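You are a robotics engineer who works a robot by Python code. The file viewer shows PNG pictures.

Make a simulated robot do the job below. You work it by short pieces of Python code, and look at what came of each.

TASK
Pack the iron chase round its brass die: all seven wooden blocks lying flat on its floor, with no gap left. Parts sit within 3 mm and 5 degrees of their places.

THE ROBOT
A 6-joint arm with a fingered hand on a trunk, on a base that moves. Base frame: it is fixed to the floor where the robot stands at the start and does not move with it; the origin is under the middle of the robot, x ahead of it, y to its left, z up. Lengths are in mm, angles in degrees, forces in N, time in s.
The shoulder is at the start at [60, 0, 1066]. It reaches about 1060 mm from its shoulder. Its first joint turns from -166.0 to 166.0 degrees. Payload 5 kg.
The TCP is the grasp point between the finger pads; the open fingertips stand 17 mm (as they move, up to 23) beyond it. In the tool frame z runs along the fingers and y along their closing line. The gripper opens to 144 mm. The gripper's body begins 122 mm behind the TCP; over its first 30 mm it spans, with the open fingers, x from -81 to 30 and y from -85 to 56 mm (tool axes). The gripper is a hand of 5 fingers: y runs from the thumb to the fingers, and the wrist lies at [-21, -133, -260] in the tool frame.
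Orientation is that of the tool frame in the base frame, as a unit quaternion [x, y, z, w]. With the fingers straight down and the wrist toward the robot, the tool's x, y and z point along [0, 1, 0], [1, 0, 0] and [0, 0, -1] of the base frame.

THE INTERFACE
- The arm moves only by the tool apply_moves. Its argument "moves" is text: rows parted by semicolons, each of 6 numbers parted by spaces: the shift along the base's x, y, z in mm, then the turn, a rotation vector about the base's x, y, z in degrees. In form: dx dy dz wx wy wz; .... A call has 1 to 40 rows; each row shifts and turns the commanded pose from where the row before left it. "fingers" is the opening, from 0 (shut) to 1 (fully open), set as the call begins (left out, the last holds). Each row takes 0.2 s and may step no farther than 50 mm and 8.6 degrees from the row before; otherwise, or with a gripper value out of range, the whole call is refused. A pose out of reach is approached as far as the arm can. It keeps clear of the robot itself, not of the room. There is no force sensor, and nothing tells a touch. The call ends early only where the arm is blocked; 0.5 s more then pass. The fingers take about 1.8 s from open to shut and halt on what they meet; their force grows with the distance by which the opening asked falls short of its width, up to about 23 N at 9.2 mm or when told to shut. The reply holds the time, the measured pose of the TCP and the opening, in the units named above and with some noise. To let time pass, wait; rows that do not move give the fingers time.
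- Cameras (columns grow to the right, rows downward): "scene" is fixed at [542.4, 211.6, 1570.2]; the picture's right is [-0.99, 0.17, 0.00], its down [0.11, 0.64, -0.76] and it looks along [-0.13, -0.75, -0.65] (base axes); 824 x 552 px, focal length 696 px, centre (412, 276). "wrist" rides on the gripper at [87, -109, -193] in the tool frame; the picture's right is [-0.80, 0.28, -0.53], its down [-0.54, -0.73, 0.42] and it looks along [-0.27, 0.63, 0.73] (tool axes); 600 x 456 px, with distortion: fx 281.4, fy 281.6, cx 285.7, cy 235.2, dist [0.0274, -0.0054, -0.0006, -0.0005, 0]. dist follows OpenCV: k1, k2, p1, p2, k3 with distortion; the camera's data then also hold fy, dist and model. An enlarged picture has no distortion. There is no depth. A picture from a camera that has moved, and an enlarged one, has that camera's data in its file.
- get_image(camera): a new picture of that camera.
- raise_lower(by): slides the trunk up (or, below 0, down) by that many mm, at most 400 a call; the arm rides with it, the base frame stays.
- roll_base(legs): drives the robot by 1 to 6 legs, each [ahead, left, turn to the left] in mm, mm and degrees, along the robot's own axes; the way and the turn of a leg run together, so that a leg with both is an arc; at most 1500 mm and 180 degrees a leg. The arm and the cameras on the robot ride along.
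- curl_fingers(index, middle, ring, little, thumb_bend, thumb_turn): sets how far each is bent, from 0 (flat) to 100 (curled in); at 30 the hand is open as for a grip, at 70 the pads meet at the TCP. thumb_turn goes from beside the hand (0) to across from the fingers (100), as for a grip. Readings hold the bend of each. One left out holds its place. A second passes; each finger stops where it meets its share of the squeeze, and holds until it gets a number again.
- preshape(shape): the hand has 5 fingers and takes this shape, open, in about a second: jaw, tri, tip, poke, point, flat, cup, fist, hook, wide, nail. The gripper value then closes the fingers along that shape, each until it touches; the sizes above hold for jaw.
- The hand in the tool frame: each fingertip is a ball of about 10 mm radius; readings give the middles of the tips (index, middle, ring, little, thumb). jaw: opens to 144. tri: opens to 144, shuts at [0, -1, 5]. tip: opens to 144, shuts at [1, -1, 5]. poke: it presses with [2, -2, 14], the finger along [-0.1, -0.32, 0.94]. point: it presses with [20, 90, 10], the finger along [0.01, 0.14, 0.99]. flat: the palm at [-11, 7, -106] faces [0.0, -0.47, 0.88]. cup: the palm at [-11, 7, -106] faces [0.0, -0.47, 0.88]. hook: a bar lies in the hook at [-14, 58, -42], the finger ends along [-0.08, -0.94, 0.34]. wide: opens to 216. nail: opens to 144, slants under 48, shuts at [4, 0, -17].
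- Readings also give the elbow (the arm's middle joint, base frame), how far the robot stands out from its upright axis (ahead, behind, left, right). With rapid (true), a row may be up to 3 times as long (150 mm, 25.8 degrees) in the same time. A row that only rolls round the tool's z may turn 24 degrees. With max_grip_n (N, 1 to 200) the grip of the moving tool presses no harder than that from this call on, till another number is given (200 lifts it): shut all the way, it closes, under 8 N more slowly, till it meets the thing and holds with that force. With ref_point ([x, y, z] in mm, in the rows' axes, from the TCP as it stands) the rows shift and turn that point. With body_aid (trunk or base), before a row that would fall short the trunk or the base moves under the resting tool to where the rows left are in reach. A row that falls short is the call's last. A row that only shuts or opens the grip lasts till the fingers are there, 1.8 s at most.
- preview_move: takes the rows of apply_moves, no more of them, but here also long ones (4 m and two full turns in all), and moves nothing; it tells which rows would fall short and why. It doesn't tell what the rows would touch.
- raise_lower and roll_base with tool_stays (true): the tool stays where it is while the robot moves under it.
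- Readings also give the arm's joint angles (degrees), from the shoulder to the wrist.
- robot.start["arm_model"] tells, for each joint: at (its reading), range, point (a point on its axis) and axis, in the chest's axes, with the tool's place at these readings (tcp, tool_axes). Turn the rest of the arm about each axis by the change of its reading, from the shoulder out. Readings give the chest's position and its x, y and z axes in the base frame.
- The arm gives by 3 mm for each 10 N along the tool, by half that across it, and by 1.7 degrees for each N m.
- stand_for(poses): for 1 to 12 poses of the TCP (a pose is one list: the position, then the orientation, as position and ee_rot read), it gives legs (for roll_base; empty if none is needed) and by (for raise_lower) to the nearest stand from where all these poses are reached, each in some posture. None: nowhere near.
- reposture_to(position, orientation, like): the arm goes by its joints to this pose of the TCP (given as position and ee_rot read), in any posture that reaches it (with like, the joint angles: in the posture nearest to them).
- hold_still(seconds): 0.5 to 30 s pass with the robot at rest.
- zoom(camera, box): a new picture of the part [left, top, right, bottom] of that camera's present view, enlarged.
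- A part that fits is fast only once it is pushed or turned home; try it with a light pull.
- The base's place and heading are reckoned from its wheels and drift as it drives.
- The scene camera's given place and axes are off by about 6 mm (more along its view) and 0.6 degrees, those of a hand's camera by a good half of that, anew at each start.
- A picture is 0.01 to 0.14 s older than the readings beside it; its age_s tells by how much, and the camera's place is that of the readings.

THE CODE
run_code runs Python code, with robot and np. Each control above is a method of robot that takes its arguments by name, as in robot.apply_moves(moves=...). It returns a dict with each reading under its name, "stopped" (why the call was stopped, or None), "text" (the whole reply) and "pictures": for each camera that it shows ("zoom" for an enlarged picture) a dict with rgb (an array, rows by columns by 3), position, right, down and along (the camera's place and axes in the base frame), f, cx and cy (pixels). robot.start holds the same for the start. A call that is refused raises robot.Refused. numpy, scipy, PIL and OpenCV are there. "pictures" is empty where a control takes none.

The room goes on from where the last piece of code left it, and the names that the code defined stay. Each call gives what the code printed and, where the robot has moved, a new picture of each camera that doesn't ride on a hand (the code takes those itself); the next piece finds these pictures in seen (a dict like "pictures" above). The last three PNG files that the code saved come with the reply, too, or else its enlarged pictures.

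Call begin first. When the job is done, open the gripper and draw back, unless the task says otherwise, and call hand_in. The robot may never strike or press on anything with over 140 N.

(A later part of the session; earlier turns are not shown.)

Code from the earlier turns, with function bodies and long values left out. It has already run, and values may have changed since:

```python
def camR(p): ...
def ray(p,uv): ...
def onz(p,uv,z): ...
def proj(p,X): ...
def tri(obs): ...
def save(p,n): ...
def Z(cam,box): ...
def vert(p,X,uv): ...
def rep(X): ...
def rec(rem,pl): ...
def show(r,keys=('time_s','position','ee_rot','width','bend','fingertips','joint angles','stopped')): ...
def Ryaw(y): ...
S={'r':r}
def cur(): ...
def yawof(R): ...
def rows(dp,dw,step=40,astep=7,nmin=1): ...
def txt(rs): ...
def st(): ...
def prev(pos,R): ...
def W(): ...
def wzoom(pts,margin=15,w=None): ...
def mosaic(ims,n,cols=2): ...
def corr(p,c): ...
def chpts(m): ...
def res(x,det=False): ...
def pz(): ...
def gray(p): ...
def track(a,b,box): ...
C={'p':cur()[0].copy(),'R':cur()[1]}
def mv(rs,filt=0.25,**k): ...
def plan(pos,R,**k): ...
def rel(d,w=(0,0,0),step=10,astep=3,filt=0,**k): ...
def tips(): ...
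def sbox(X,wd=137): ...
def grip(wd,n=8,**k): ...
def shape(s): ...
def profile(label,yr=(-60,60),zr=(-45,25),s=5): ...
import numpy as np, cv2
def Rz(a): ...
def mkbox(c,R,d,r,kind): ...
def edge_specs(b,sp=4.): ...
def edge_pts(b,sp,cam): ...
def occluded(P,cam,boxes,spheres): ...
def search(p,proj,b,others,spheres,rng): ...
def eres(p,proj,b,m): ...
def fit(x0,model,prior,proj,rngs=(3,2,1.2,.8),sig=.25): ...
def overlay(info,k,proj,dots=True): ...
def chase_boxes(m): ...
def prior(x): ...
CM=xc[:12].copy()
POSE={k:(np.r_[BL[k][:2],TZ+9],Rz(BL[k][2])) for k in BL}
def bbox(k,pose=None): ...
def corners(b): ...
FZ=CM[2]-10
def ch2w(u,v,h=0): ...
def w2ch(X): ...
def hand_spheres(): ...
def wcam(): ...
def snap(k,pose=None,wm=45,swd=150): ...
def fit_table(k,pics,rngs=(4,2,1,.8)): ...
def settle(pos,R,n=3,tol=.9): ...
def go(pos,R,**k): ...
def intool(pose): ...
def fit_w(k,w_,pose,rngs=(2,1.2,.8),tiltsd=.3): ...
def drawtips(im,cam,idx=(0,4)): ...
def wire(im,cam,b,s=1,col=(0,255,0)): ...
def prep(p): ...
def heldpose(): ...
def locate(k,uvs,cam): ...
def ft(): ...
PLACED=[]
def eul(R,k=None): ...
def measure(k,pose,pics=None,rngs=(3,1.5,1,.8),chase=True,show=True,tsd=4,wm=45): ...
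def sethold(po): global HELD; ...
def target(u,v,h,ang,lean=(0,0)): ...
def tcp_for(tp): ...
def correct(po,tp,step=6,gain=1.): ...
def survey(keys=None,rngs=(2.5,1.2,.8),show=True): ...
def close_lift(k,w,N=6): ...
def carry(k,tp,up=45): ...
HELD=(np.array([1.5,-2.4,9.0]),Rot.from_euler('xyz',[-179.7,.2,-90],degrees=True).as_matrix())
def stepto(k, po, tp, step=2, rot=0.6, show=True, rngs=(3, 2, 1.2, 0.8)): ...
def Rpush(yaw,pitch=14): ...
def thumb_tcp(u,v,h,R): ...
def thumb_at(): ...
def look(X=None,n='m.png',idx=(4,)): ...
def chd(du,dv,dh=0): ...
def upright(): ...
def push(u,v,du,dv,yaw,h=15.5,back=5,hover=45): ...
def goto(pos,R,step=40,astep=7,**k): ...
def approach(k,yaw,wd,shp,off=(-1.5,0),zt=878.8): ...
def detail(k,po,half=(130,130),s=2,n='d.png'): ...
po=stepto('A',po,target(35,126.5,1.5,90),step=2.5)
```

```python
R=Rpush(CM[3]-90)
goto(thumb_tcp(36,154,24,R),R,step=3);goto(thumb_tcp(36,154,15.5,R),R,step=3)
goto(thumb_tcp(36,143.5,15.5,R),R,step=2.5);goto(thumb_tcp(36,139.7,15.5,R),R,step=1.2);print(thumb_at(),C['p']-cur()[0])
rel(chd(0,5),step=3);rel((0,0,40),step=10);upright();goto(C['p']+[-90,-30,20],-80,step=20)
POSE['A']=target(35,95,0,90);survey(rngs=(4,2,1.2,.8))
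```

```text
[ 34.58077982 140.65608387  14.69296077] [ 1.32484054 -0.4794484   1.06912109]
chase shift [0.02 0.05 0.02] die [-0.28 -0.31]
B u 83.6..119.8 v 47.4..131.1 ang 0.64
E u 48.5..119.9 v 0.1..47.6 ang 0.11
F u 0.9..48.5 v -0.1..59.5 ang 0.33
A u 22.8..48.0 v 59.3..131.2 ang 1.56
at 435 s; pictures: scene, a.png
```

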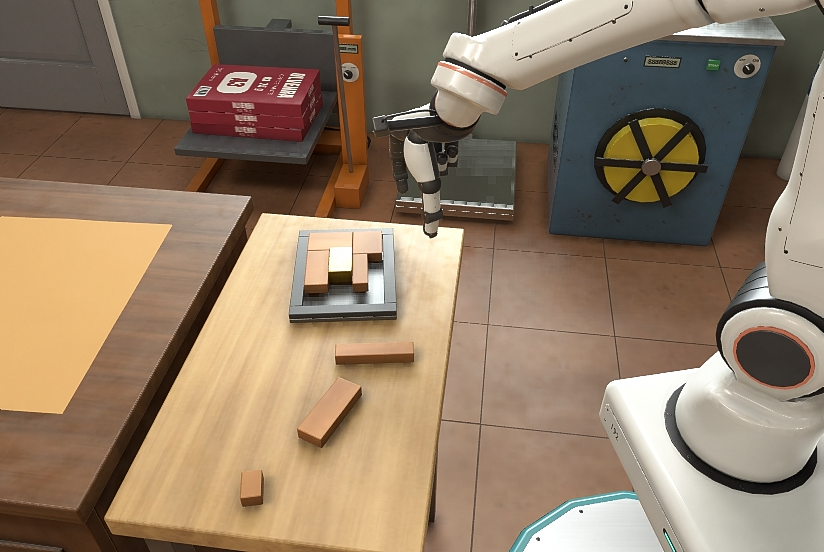

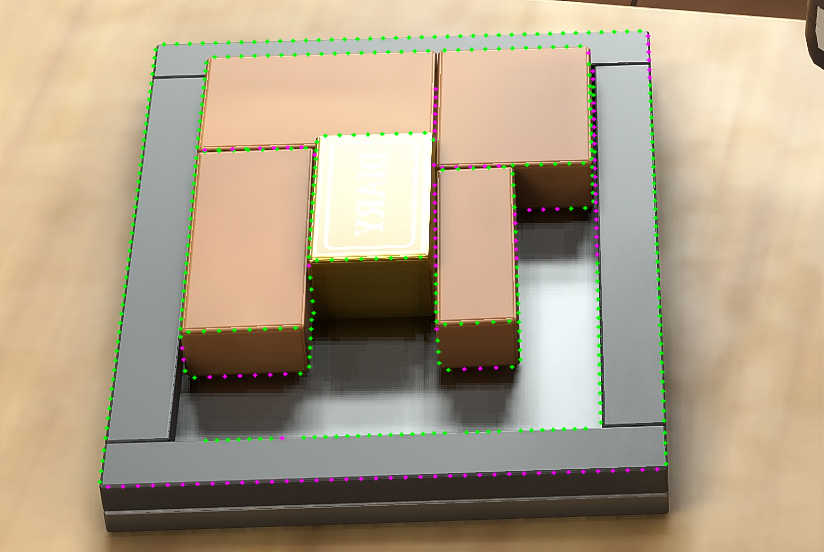

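```python
approach('G',-92.8,54,'tip',off=(2.5,0))
```

```text
G [ 633.26 -264.74  869.5    87.07] 0.0 18
G [ 635.59 -263.9   869.5    86.88] 0.11 40
t 444.9 pos [ 636.7 -264.5  877.6] yaw -92.75 tilt [-0.24 -0.45] w 55.9 J [-9.3, 31.0, 0.0, 95.3, -62.8, 81.0, 98.8]
G [ 633.2  -264.97  869.5    86.8 ] 0.04 10
G [ 635.49 -263.98  869.5    86.7 ] 0.2 51
in tool [-1.7 -0.6  8.9] [ -0.3  37.2   5.4 -12.3  -4.9 -67.1   0.  -37.7   3.9]
at 445 s; pictures: scene, m.png
```

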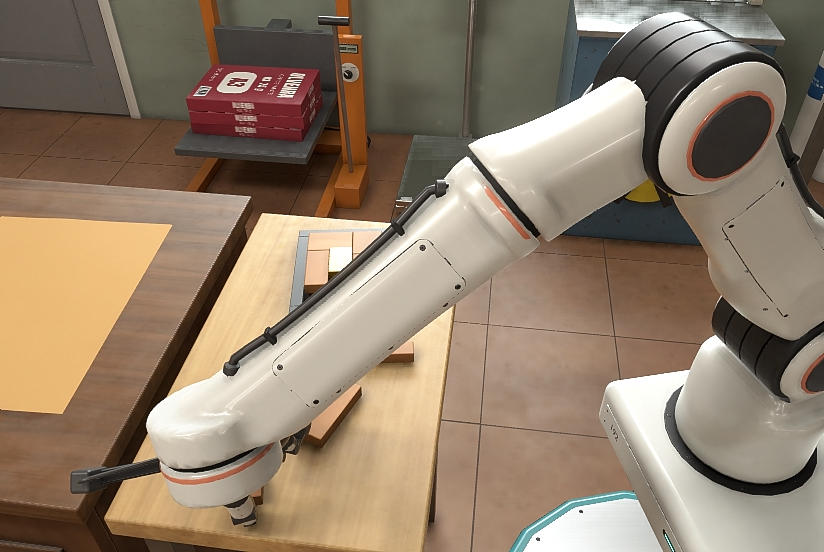

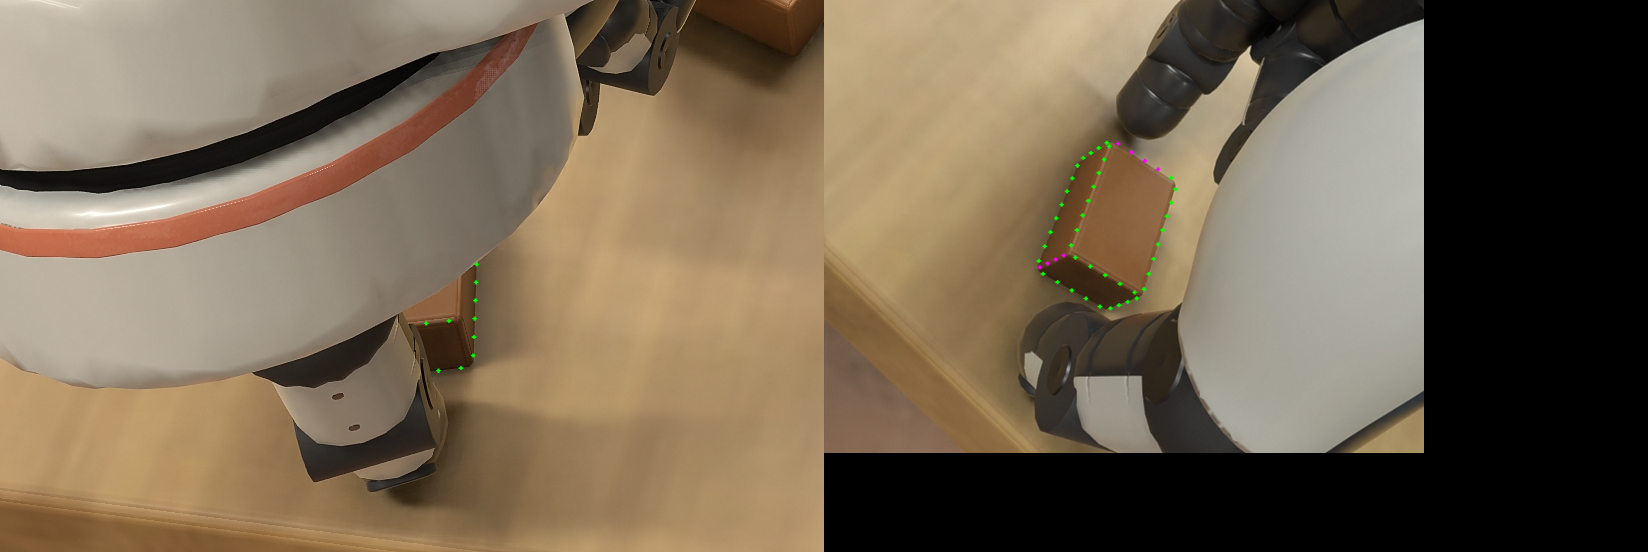

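```python
rel((-.3,0,.9));st()
po=close_lift('G',35)
```

```text
t 445.8 pos [ 636.8 -263.1  880. ] yaw -92.86 tilt [-0.24 -0.45] w 55.9 J [-9.4, 30.8, 0.0, 95.3, -62.8, 81.2, 98.6]
t 449.8 pos [ 636.7 -263.4  880.1] yaw -92.86 tilt [-0.24 -0.45] w 33.5 J [-9.4, 30.8, 0.0, 95.4, -62.8, 81.2, 98.6]
[  1.5  24.6   5.5 -12.   -2.7 -82.6   0.  -27.5   4.1]
in tool [-3.3   1.53 10.63] [179.78   0.46 -90.08]
33.5 [  1.5  24.6   5.5 -12.   -2.7 -82.6   0.  -27.5   4.1]
G uvh [156.36 464.67  -0.51] ang 5.22 lean(u,v) [0.02 0.2 ] sd [0.33 1.58 1.77 1.67 1.24 0.69] wcorr [ 0.48  0.15  0.07  0.02 -0.06  0.01] med [np.float64(0.03), np.float64(0.02)] n [7, 32]
in tool [-1.93  0.33 13.9 ] [179.82   0.27 -90.16]
at 452 s; pictures: scene, m.png
```

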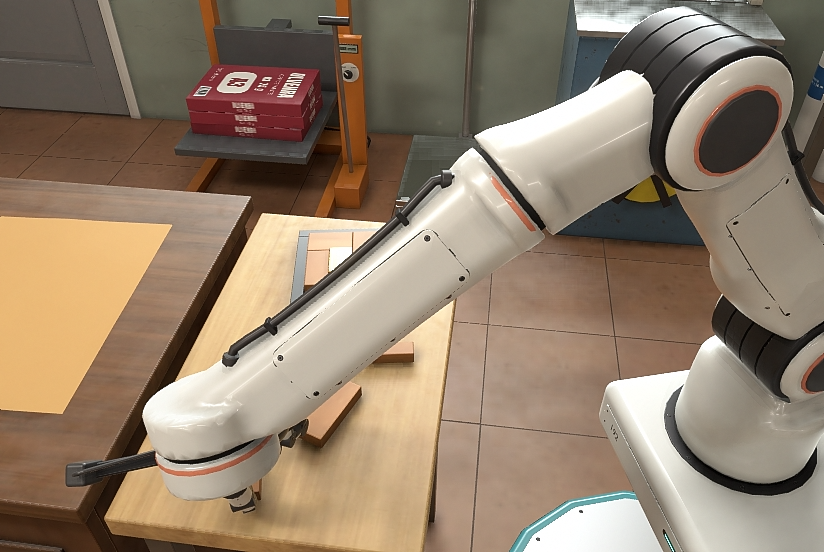

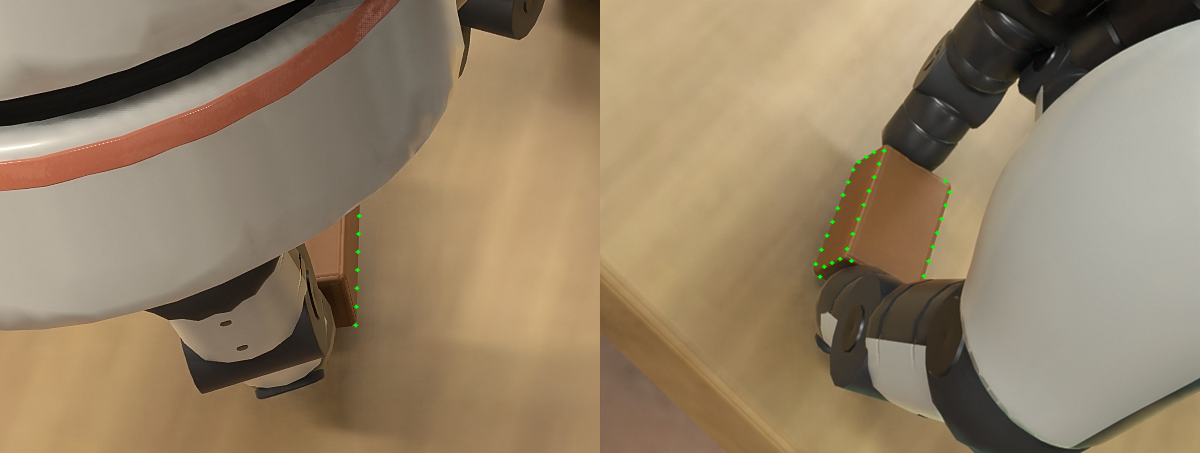

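```python
w0=S['pics'][1]
robot.hold_still(seconds=12)
po=measure('G',po,chase=False,rngs=(2,1.2,.8));sethold(po);print(S['r']['width'],ft())
```

```text
G uvh [156.21 464.68  -1.13] ang 4.22 lean(u,v) [0.21 0.85] sd [0.34 1.59 1.76 1.7  1.19 0.7 ] wcorr [ 0.32  0.25  0.14  0.03 -0.04  0.01] med [np.float64(0.03), np.float64(0.03)] n [7, 34]
in tool [-2.08  0.3  14.62] [-179.94   -0.37  -89.16]
31.3 [  0.1  24.9   5.5 -12.   -2.7 -82.6   0.  -27.5   4.1]
at 465 s; pictures: scene, m.png
```

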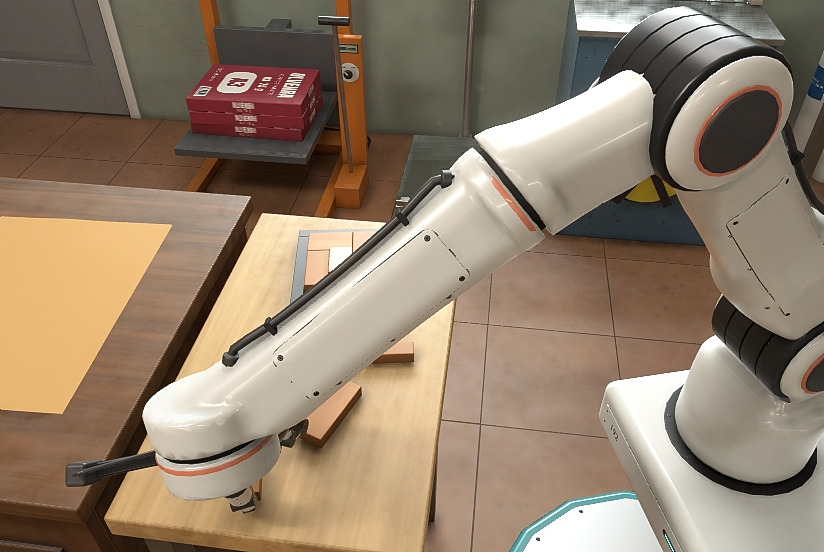

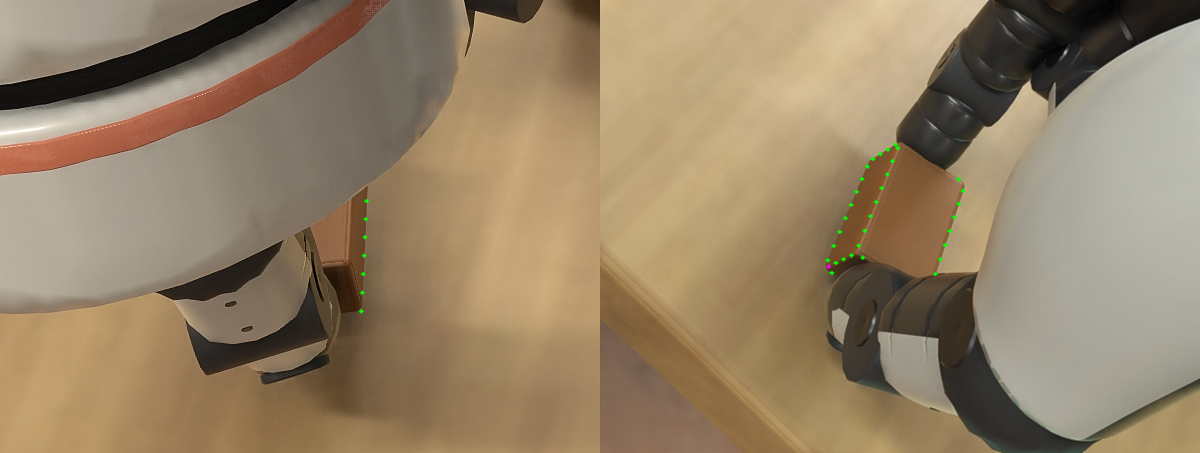

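```python
rel((0,0,881.2-cur()[0][2]),step=2);st();grip(48,n=4)
pics=snap('G');o=fit_table('G',pics);POSE['G']=(o[1][0][:3]+[-2,-1,0],Rz(o[1][0][3]))
for i in range(3):
    dz=878.2-cur()[0][2]
    if abs(dz)<.6: break
    rel((0,0,dz*.8));st()
po=close_lift('G',35)
```

```text
t 466.0 pos [ 637.1 -263.3  881.1] yaw -92.75 tilt [-0.24 -0.45] w 31.3 J [-9.4, 30.6, 0.0, 95.4, -62.8, 81.3, 98.5]
G [ 633.42 -264.66  869.5    86.42] 0.01 10
G [ 635.27 -263.21  869.5    85.98] 0.16 46
t 468.8 pos [ 636.4 -263.4  879.6] yaw -92.86 tilt [-0.24 -0.45] w 47.6 J [-9.5, 30.9, 0.0, 95.5, -62.8, 81.1, 98.9]
t 469.5 pos [ 636.9 -263.9  877.9] yaw -92.86 tilt [-0.24 -0.45] w 47.6 J [-9.4, 31.0, 0.0, 95.5, -62.8, 80.9, 99.0]
t 473.1 pos [ 636.8 -263.9  878. ] yaw -92.86 tilt [-0.24 -0.57] w 30.4 J [-9.4, 31.0, 0.0, 95.4, -62.8, 81.0, 99.0]
[  1.3  23.7   6.4 -12.3  -4.3 -82.2   0.6 -27.7   4.3]
in tool [-3.48  0.4   8.52] [179.8    0.58 -88.85]
30.4 [  0.   23.6   5.3 -12.   -3.3 -84.2   0.6 -27.7   4.3]
G uvh [156.57 465.22   0.69] ang 4.85 lean(u,v) [ 0.34 -0.65] sd [0.33 1.59 1.75 1.97 1.21 0.76] wcorr [ 0.22 -0.04  0.   -0.   -0.03  0.  ] med [np.float64(0.03), np.float64(0.01)] n [7, 32]
in tool [-2.35 -1.45 11.19] [-179.93    1.14  -89.79]
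at 475 s; pictures: scene, m.png
```

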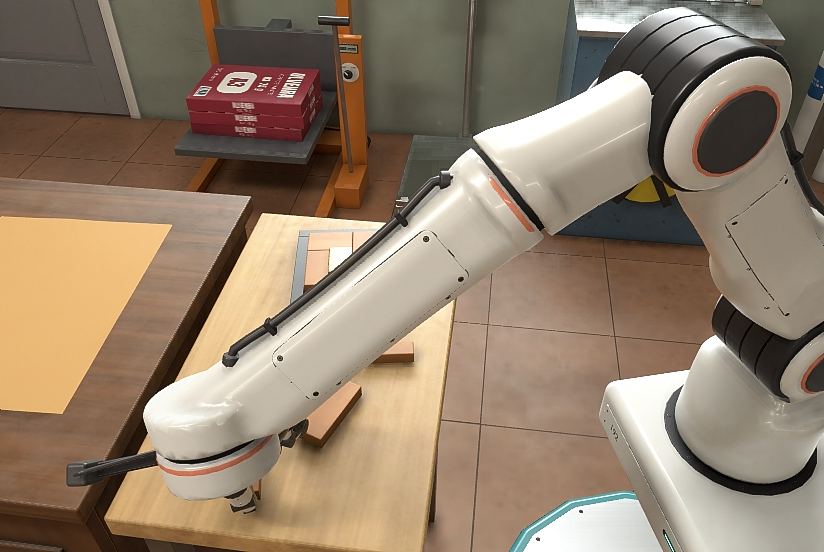

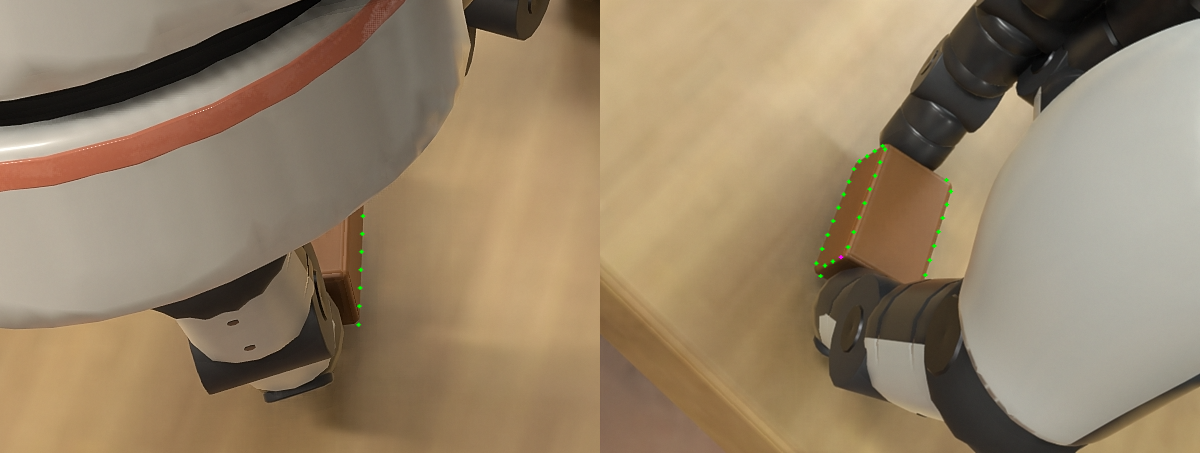

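```python
HELD=(np.array([-2.,-1.8,9.5]),HELD[1])
rel((0,0,935-cur()[0][2]),step=6)
tp=target(65,148,31,180);p_,R_=tcp_for(tp)
goto((p_[0]+20,p_[1]-10,940),-92,step=14);print(S['r']['width'])
po=carry('G',tp)
po=stepto('G',po,target(65,147,14,180),step=4)
```

```text
29.9
w 32.0
t 490.5 pos [ 501.5 -563.1  917.3] yaw -7.54 tilt [1.22 0.  ] w 33.1 J [48.9, 12.6, 0.0, 116.5, 42.9, 36.4, -91.9]
G uvh [ 63.15 149.89  32.8 ] ang -0.13 lean(u,v) [ 0.17 -0.61] sd [0.19 0.29 0.32 0.89 0.98 0.71] wcorr [ 0.19 -0.39 -0.21 -0.05 -0.01 -0.03] med [np.float64(0.08), np.float64(0.05)] n [32, 36]
in tool [-0.23 -2.79  8.12] [179.56   1.38 -89.49]
G uvh [ 65.04 144.03  12.61] ang 1.10 lean(u,v) [-0.05  0.13] sd [0.22 0.29 0.36 0.87 1.05 0.76] wcorr [ 0.48 -0.27  0.15 -0.03 -0.06 -0.01] med [np.float64(0.14), np.float64(0.09)] n [29, 34]
in tool [-1.58 -1.73  8.65] [179.7    1.11 -90.56]
  w 31.9 cmd-meas [1.6 1.4 0.6]
at 493 s; pictures: scene, m.png
```

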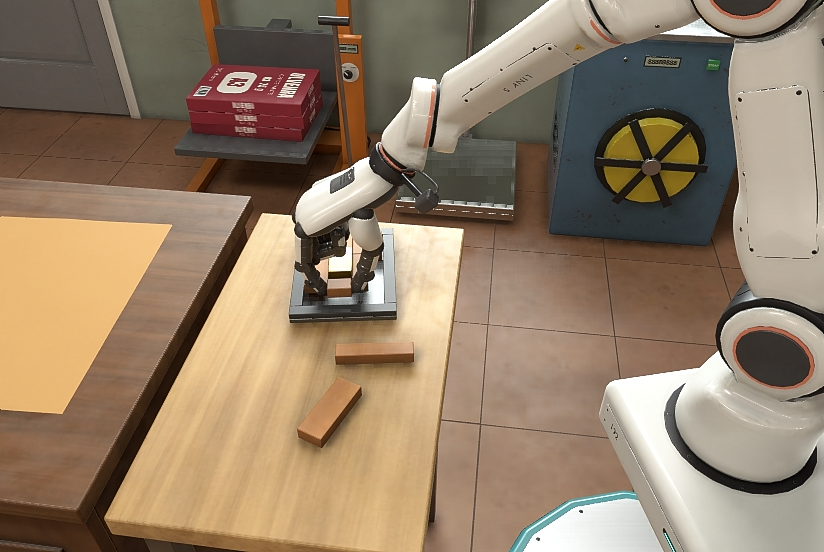

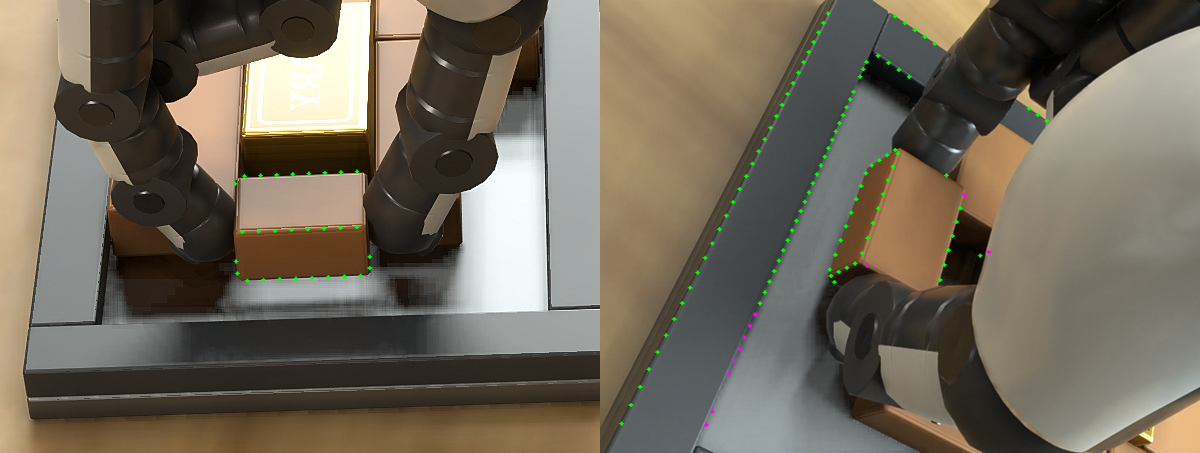

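```python
po=stepto('G',po,target(65,145,3.5,180),step=2.5,show=False)
po=stepto('G',po,target(64.9,140,2,180),step=1.5)
```

```text
G uvh [ 64.79 147.5    2.93] ang -0.39 lean(u,v) [-0.46  0.15] sd [0.24 0.28 0.36 0.84 0.94 0.72] wcorr [ 0.45  1.25 -0.25  0.12 -0.04  0.02] med [np.float64(0.12), np.float64(0.08)] n [31, 35]
in tool [-1.46 -1.8   9.22] [179.9    0.54 -89.55]
  w 31.6 cmd-meas [ 1.4 -1.   0.6]
G uvh [ 64.96 141.66   2.89] ang -3.29 lean(u,v) [-0.64 -0.06] sd [0.2  0.27 0.32 0.82 0.88 0.66] wcorr [-0.04 -0.4  -0.01 -0.04 -0.07 -0.1 ] med [np.float64(0.11), np.float64(0.07)] n [33, 36]
in tool [ 0.84 -3.23  7.43] [179.71   0.37 -86.81]
  w 32.7 cmd-meas [ 0.  -0.1  1.4]
at 497 s; pictures: scene, m.png
```

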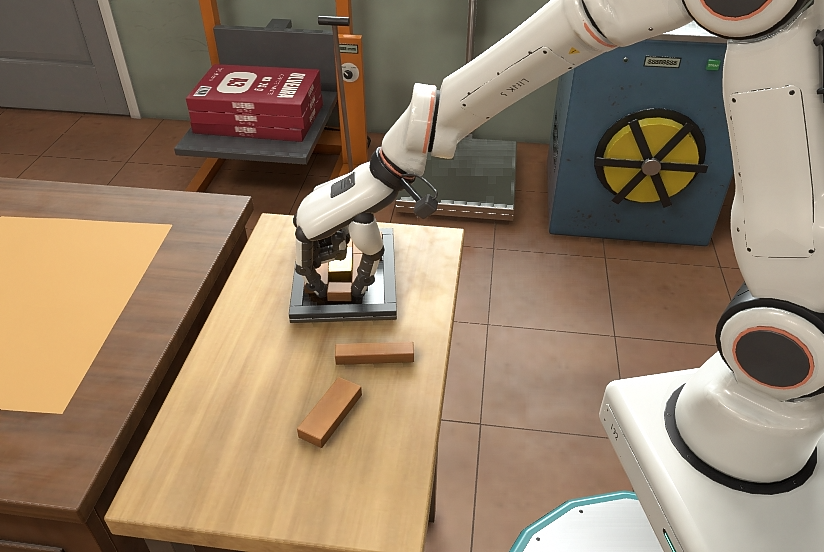

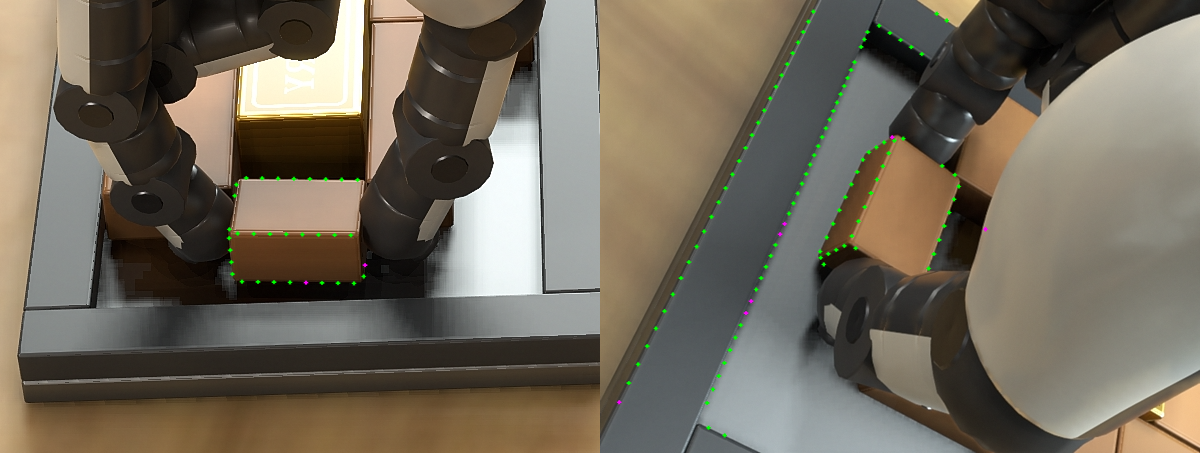

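```python
detail('G',po,half=(120,100),s=3)
```

```text
at 497 s; pictures: d.png
```

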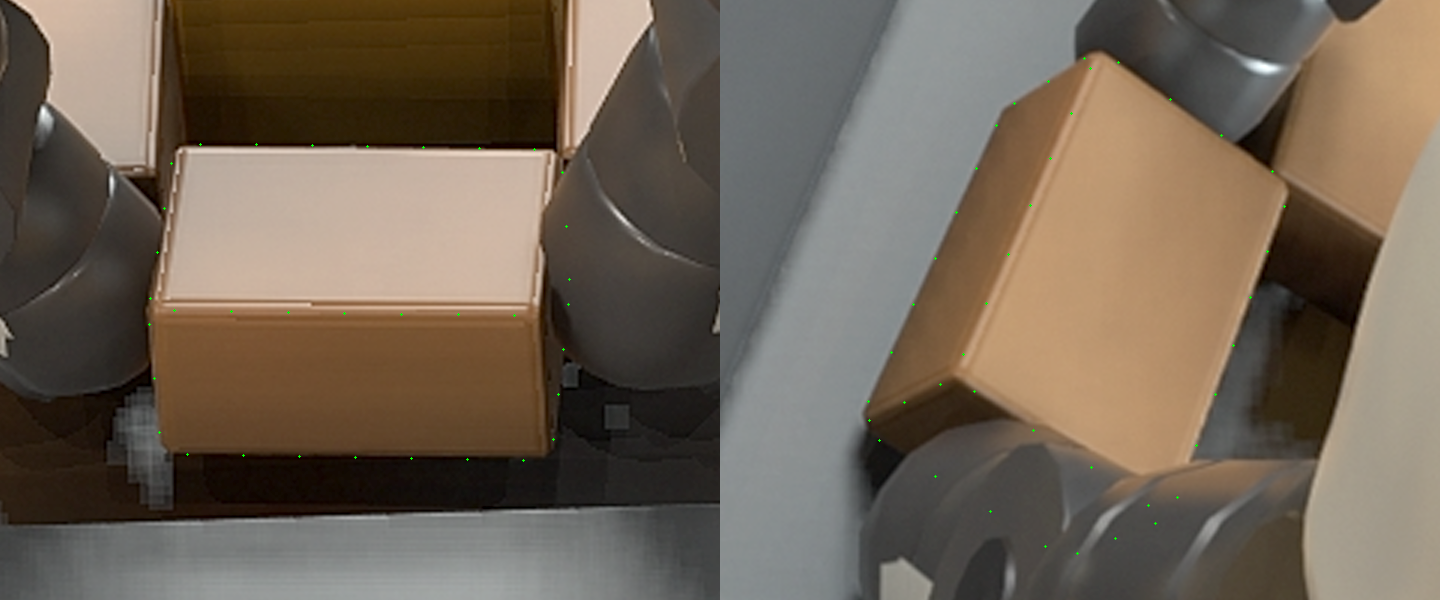

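```python
rel(chd(0,3),step=1.5)
po=measure('G',(po[0]+chd(0,1.5),po[1]),rngs=(3,2,1.2,.8),tsd=1.5,show=False);sethold(po)
po=stepto('G',po,target(65.6,143.5,2.3,180),step=1.5,rot=.8,show=False)
detail('G',po,half=(120,100),s=3)
```

```text
G uvh [ 64.39 142.67   3.28] ang -0.42 lean(u,v) [-1.11  0.22] sd [0.2  0.27 0.35 0.83 0.86 0.67] wcorr [-0.93 -0.77  0.12 -0.08  0.   -0.18] med [np.float64(0.14), np.float64(0.08)] n [34, 36]
in tool [-0.54 -2.97  9.06] [179.95  -0.28 -89.52]
G uvh [ 65.73 143.29   1.98] ang 0.79 lean(u,v) [-0.54  0.54] sd [0.17 0.28 0.35 0.83 0.84 0.66] wcorr [ 0.53  0.3  -0.08  0.03 -0.11 -0.07] med [np.float64(0.1), np.float64(0.09)] n [34, 36]
in tool [-0.5  -2.74  8.5 ] [-179.53   -0.45  -90.24]
  w 31.1 cmd-meas [1.1 0.6 0.3]
at 499 s; pictures: scene, d.png
```

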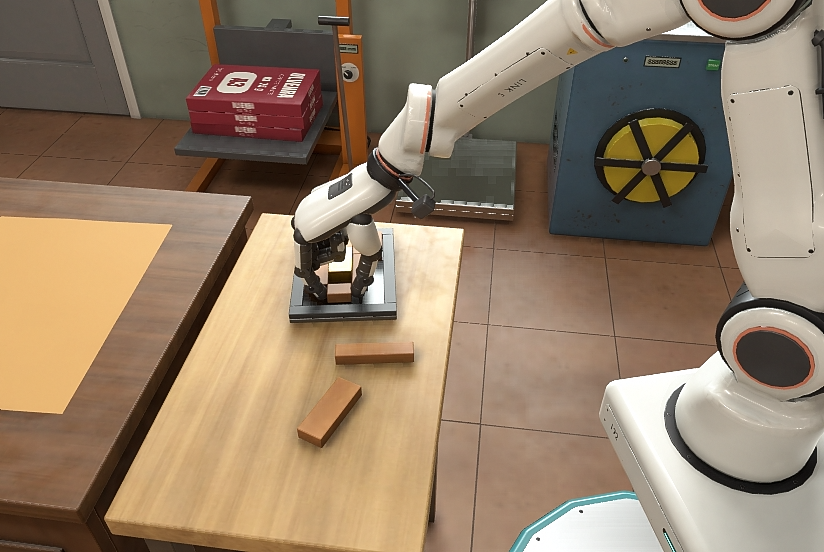

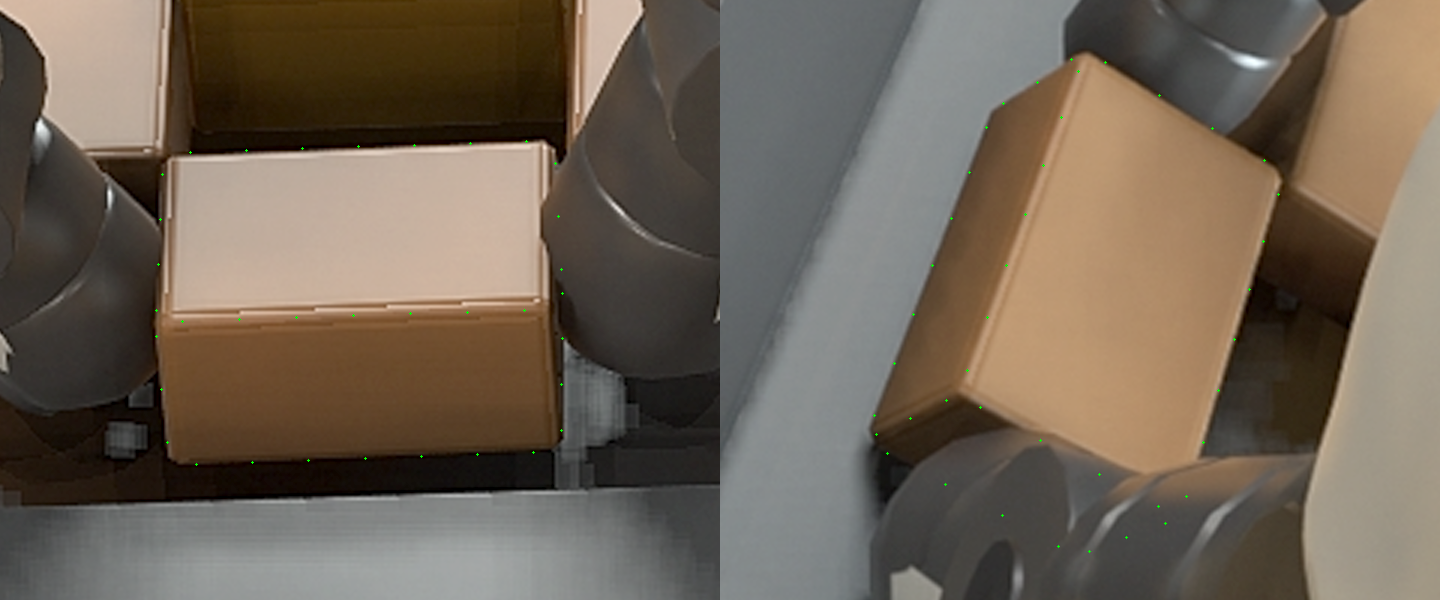

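```python
po=stepto('G',po,target(65.2,140.3,2,180),step=1.,rot=.5,show=False)
detail('G',po,half=(120,100),s=3)
```

```text
G uvh [ 65.98 142.53   2.07] ang 1.49 lean(u,v) [0.1  0.23] sd [0.18 0.27 0.33 0.84 0.84 0.65] wcorr [-1.02 -1.04 -0.29 -0.06 -0.01 -0.21] med [np.float64(0.11), np.float64(0.07)] n [34, 36]
in tool [ 1.93 -3.    8.82] [-179.62   -0.06  -91.43]
  w 30.9 cmd-meas [ 0.1  0.9 -0.1]
at 501 s; pictures: scene, d.png
```

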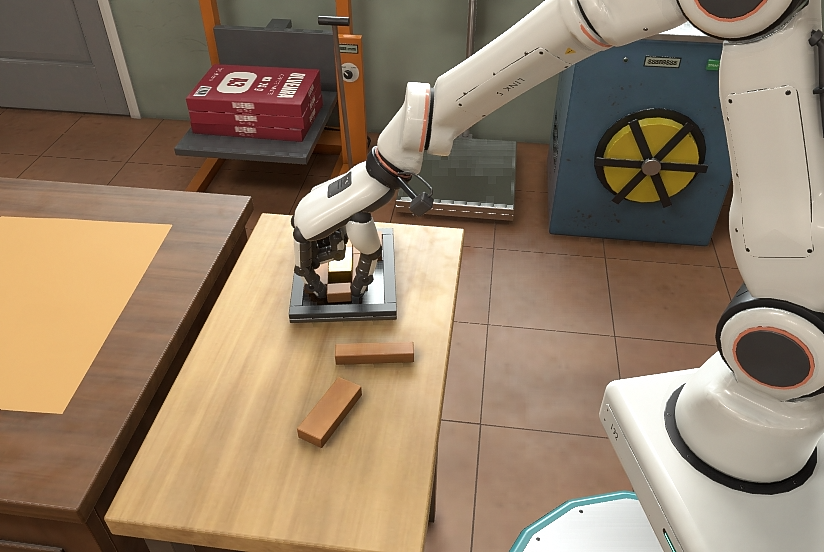

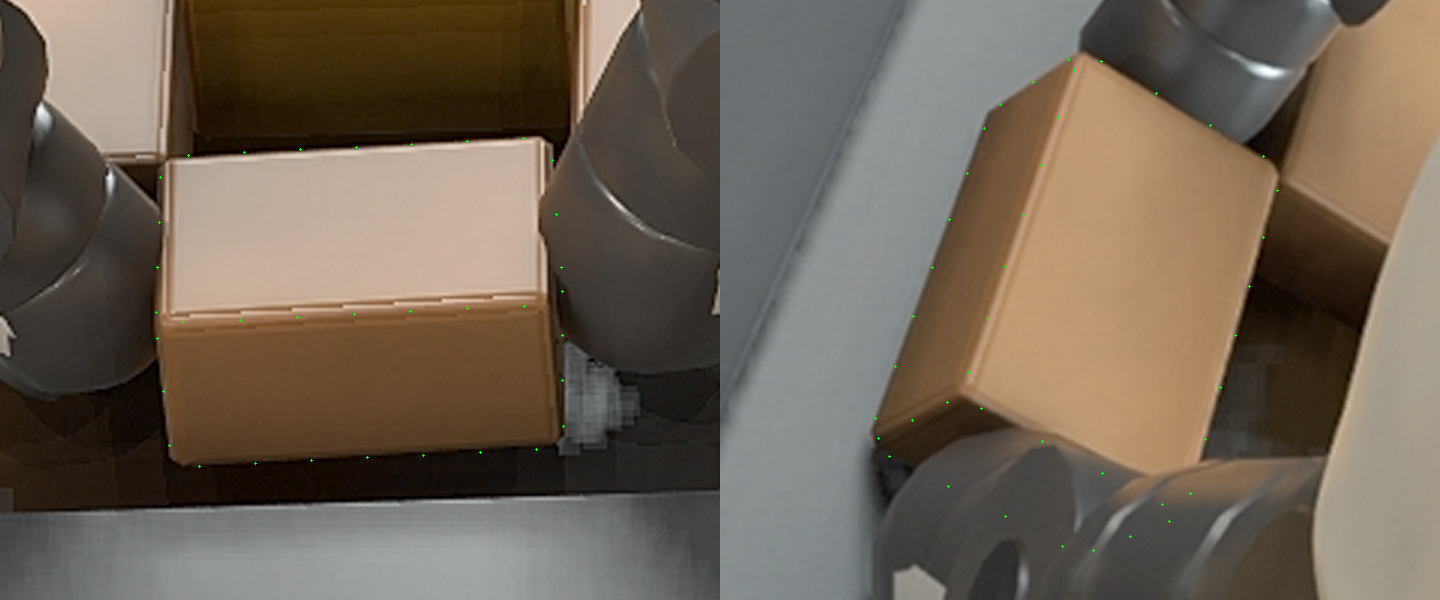

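```python
rel(chd(-1.1,0));po=measure('G',(po[0]+chd(-.8,-1),po[1]),rngs=(3,2,1.2,.8),tsd=1.5,show=False);sethold(po)
detail('G',po,half=(120,100),s=3)
```

```text
G uvh [ 64.61 142.01   2.35] ang 0.23 lean(u,v) [0.16 0.19] sd [0.19 0.28 0.33 0.83 0.86 0.7 ] wcorr [-0.13 -0.17 -0.46  0.01 -0.08 -0.14] med [np.float64(0.11), np.float64(0.07)] n [34, 37]
in tool [ 1.06 -3.51  8.34] [-179.82    0.    -90.17]
at 502 s; pictures: scene, d.png
```

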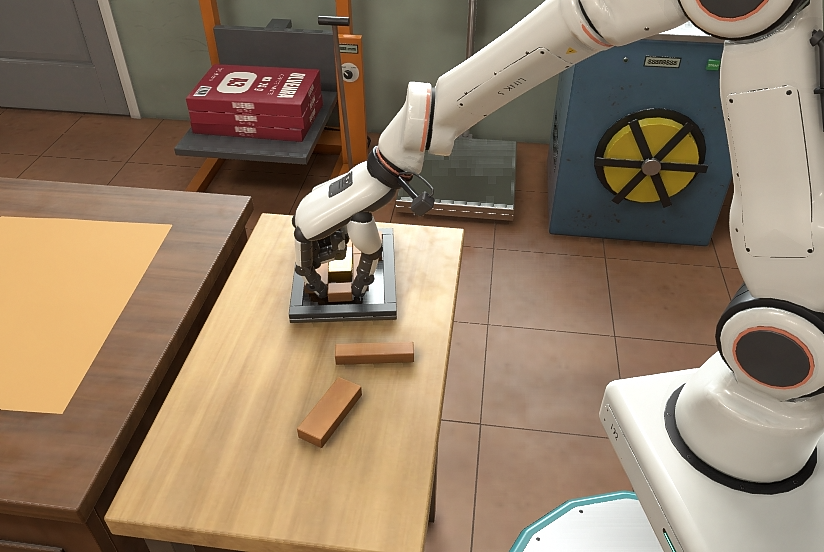

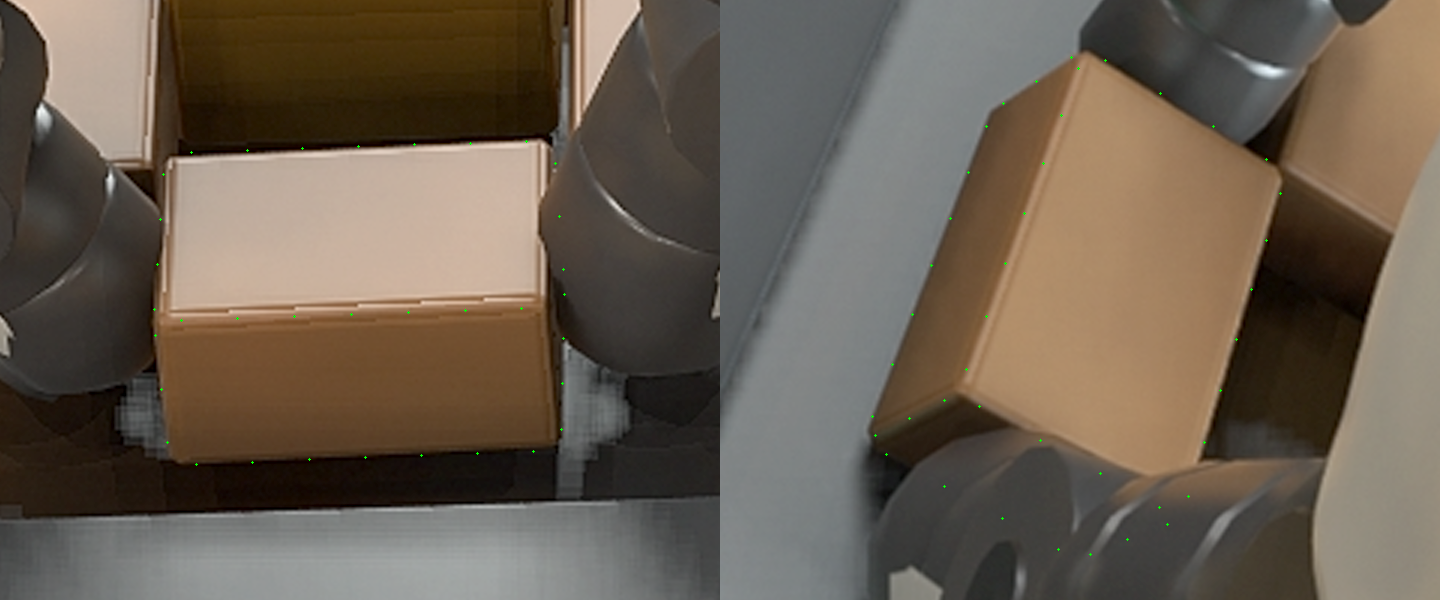

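```python
rel(chd(0,-.3,-1.3));grip(45,n=4);rel(chd(0,1.5,0));rel((0,0,14),step=3);rel((0,0,25),step=8);grip(100,n=6)
POSE['G']=target(64.6,141.8,0,180);PLACED.append('G')
rel(chd(-60,0,25),step=20);survey()
```

```text
chase shift [ 0.02 -0.07  0.02] die [-0.13 -0.2 ]
B u 83.5..119.9 v 46.9..130.6 ang 0.73
E u 48.5..120.0 v 1.4..48.9 ang -0.22
F u 0.6..48.3 v 1.8..61.5 ang 0.44
A u 21.0..46.2 v 59.9..131.7 ang 1.51
G u 47.3..82.7 v 129.2..152.7 ang -0.29
at 512 s; pictures: scene, a.png
```

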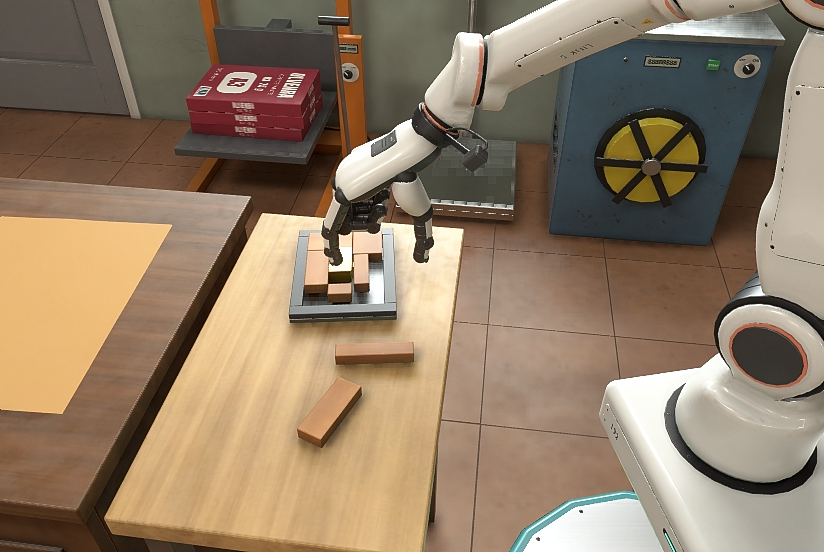

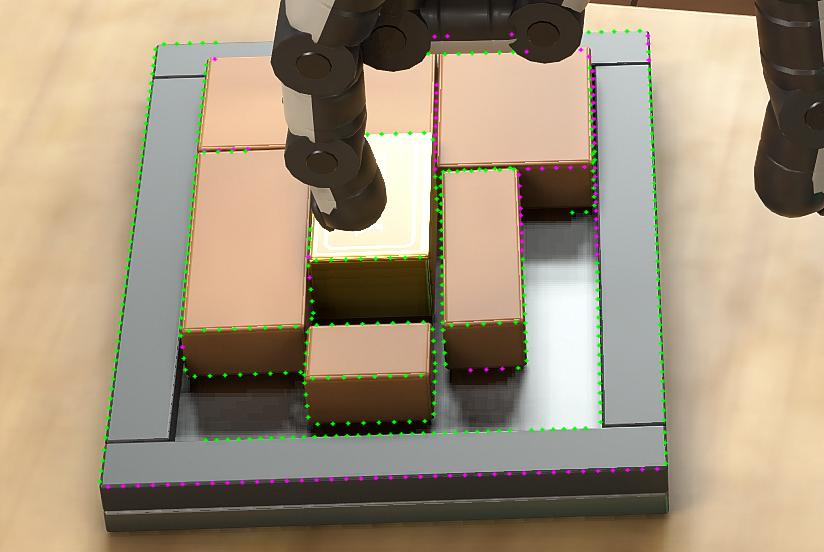

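```python
push(67.5,167,0,147-167,CM[3]-90,h=24,back=0)
lk=look()
```

```text
at [ 67.  165.4  24.1] [0.4 1.3 0.3]
end [ 67.5 146.2  23.4] [0.3 0.6 0.5] [0.5, -61.1, 4.8] [25.5, 20.2, 0.0, 113.2, -85.0, 62.0, 103.3]
at 525 s; pictures: scene, m.png
```

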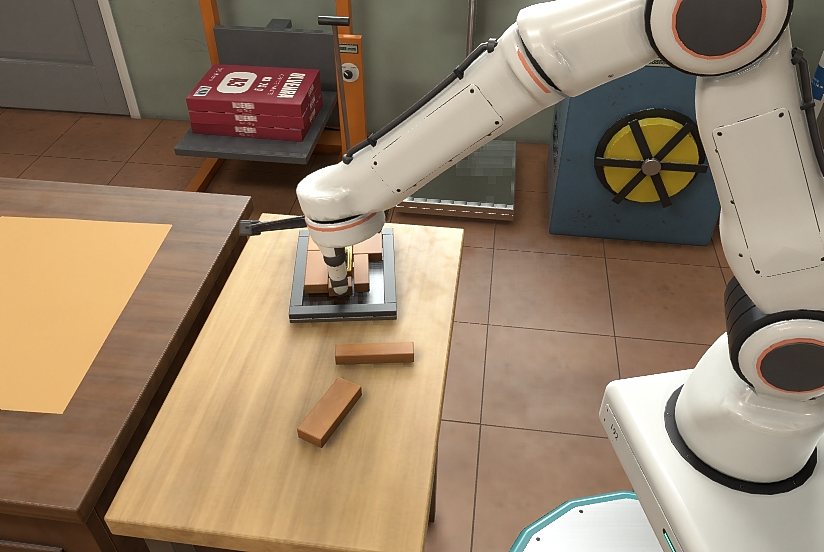

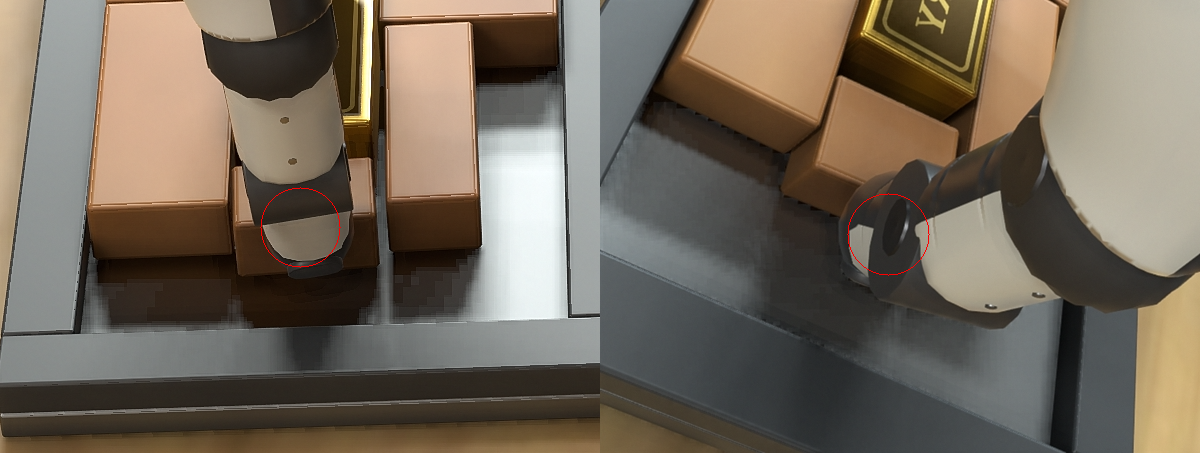

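```python
R=Rpush(CM[3]-90)
goto(thumb_tcp(68,152,24,R),R,step=3);goto(thumb_tcp(68,152,15.5,R),R,step=3)
goto(thumb_tcp(68,143.5,15.5,R),R,step=2.5);goto(thumb_tcp(68,139.7,15.5,R),R,step=1.2);print(thumb_at(),C['p']-cur()[0])
rel(chd(0,5),step=3);rel((0,0,40),step=10)
POSE['G']=target(65,119,0,180)
push(8,96,10,0,CM[3],h=24,back=0)
lk=look()
```

```text
[ 66.65973316 139.50318875  16.59096459] [ 0.29602977  0.41924732 -0.83286469]
at [ 8.8 96.2 24.5] [-0.6  0.1 -0.5]
end [15.7 98.2 22.7] [ 1.  -0.8  0.1] [1.1, -62.0, 5.4] [57.7, 17.8, 0.0, 116.9, 70.3, 42.8, -126.7]
at 544 s; pictures: scene, m.png
```

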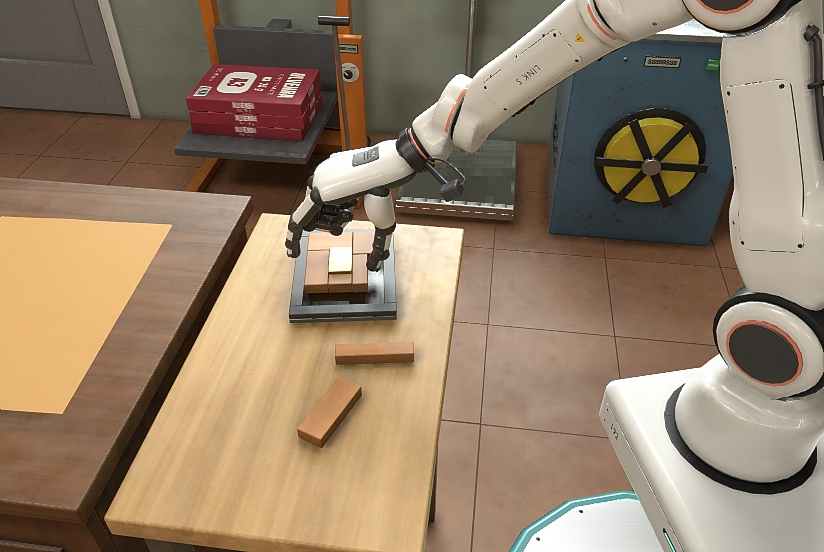

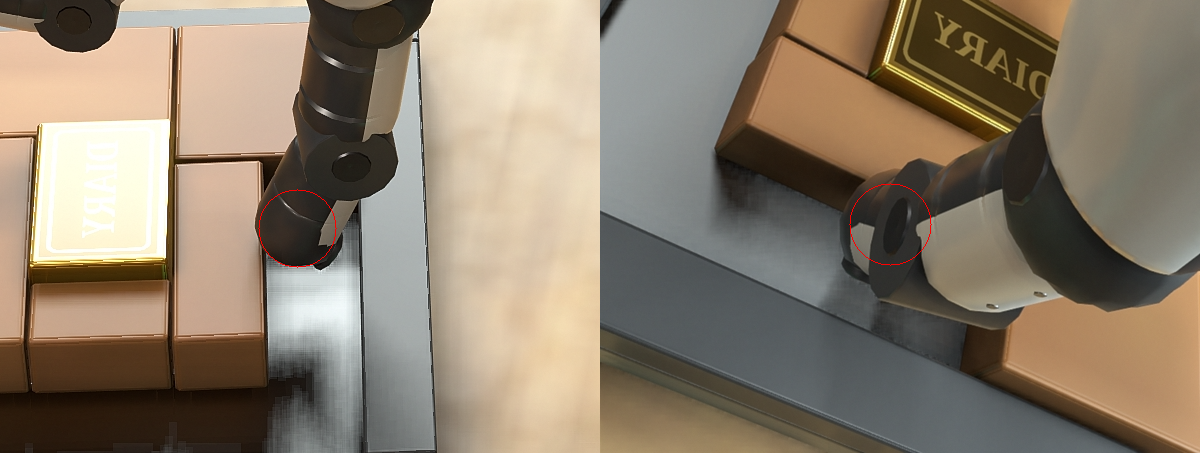

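```python
R=Rpush(CM[3])
goto(thumb_tcp(12.5,97,24,R),R,step=2);goto(thumb_tcp(12.5,97,16,R),R,step=3);print(thumb_at(),C['p']-cur()[0])
goto(thumb_tcp(16.3,97,16,R),R,step=1.2);print(thumb_at(),C['p']-cur()[0])
rel(chd(-3,0),step=2);rel((0,0,40),step=8);upright();goto(C['p']+[-130,0,20],-8,step=20)
POSE['A']=target(36.6,95.3,0,90);POSE['F']=target(24.6,29.7,0,90);POSE['E']=target(84.2,23.9,0,180);survey()
zz=Z('scene',(283,226,420,318));save(zz,'b.png')
```

```text
[13.05263678 96.59867449 16.70499518] [-0.24304976  0.56329609 -0.75793434]
[15.04548982 94.97444935 18.22234427] [ 0.5547398   0.77041053 -0.83293434]
chase shift [0.04 0.01 0.03] die [-0.34 -0.31]
B u 83.8..119.8 v 47.3..130.9 ang 0.48
E u 48.6..119.9 v 0.1..47.6 ang 0.09
F u 0.6..48.4 v -0.2..59.5 ang 0.42
A u 24.6..49.0 v 60.1..131.7 ang 0.86
G u 48.3..83.6 v 107.4..130.8 ang 0.19
at 554 s; pictures: scene, a.png, b.png
```

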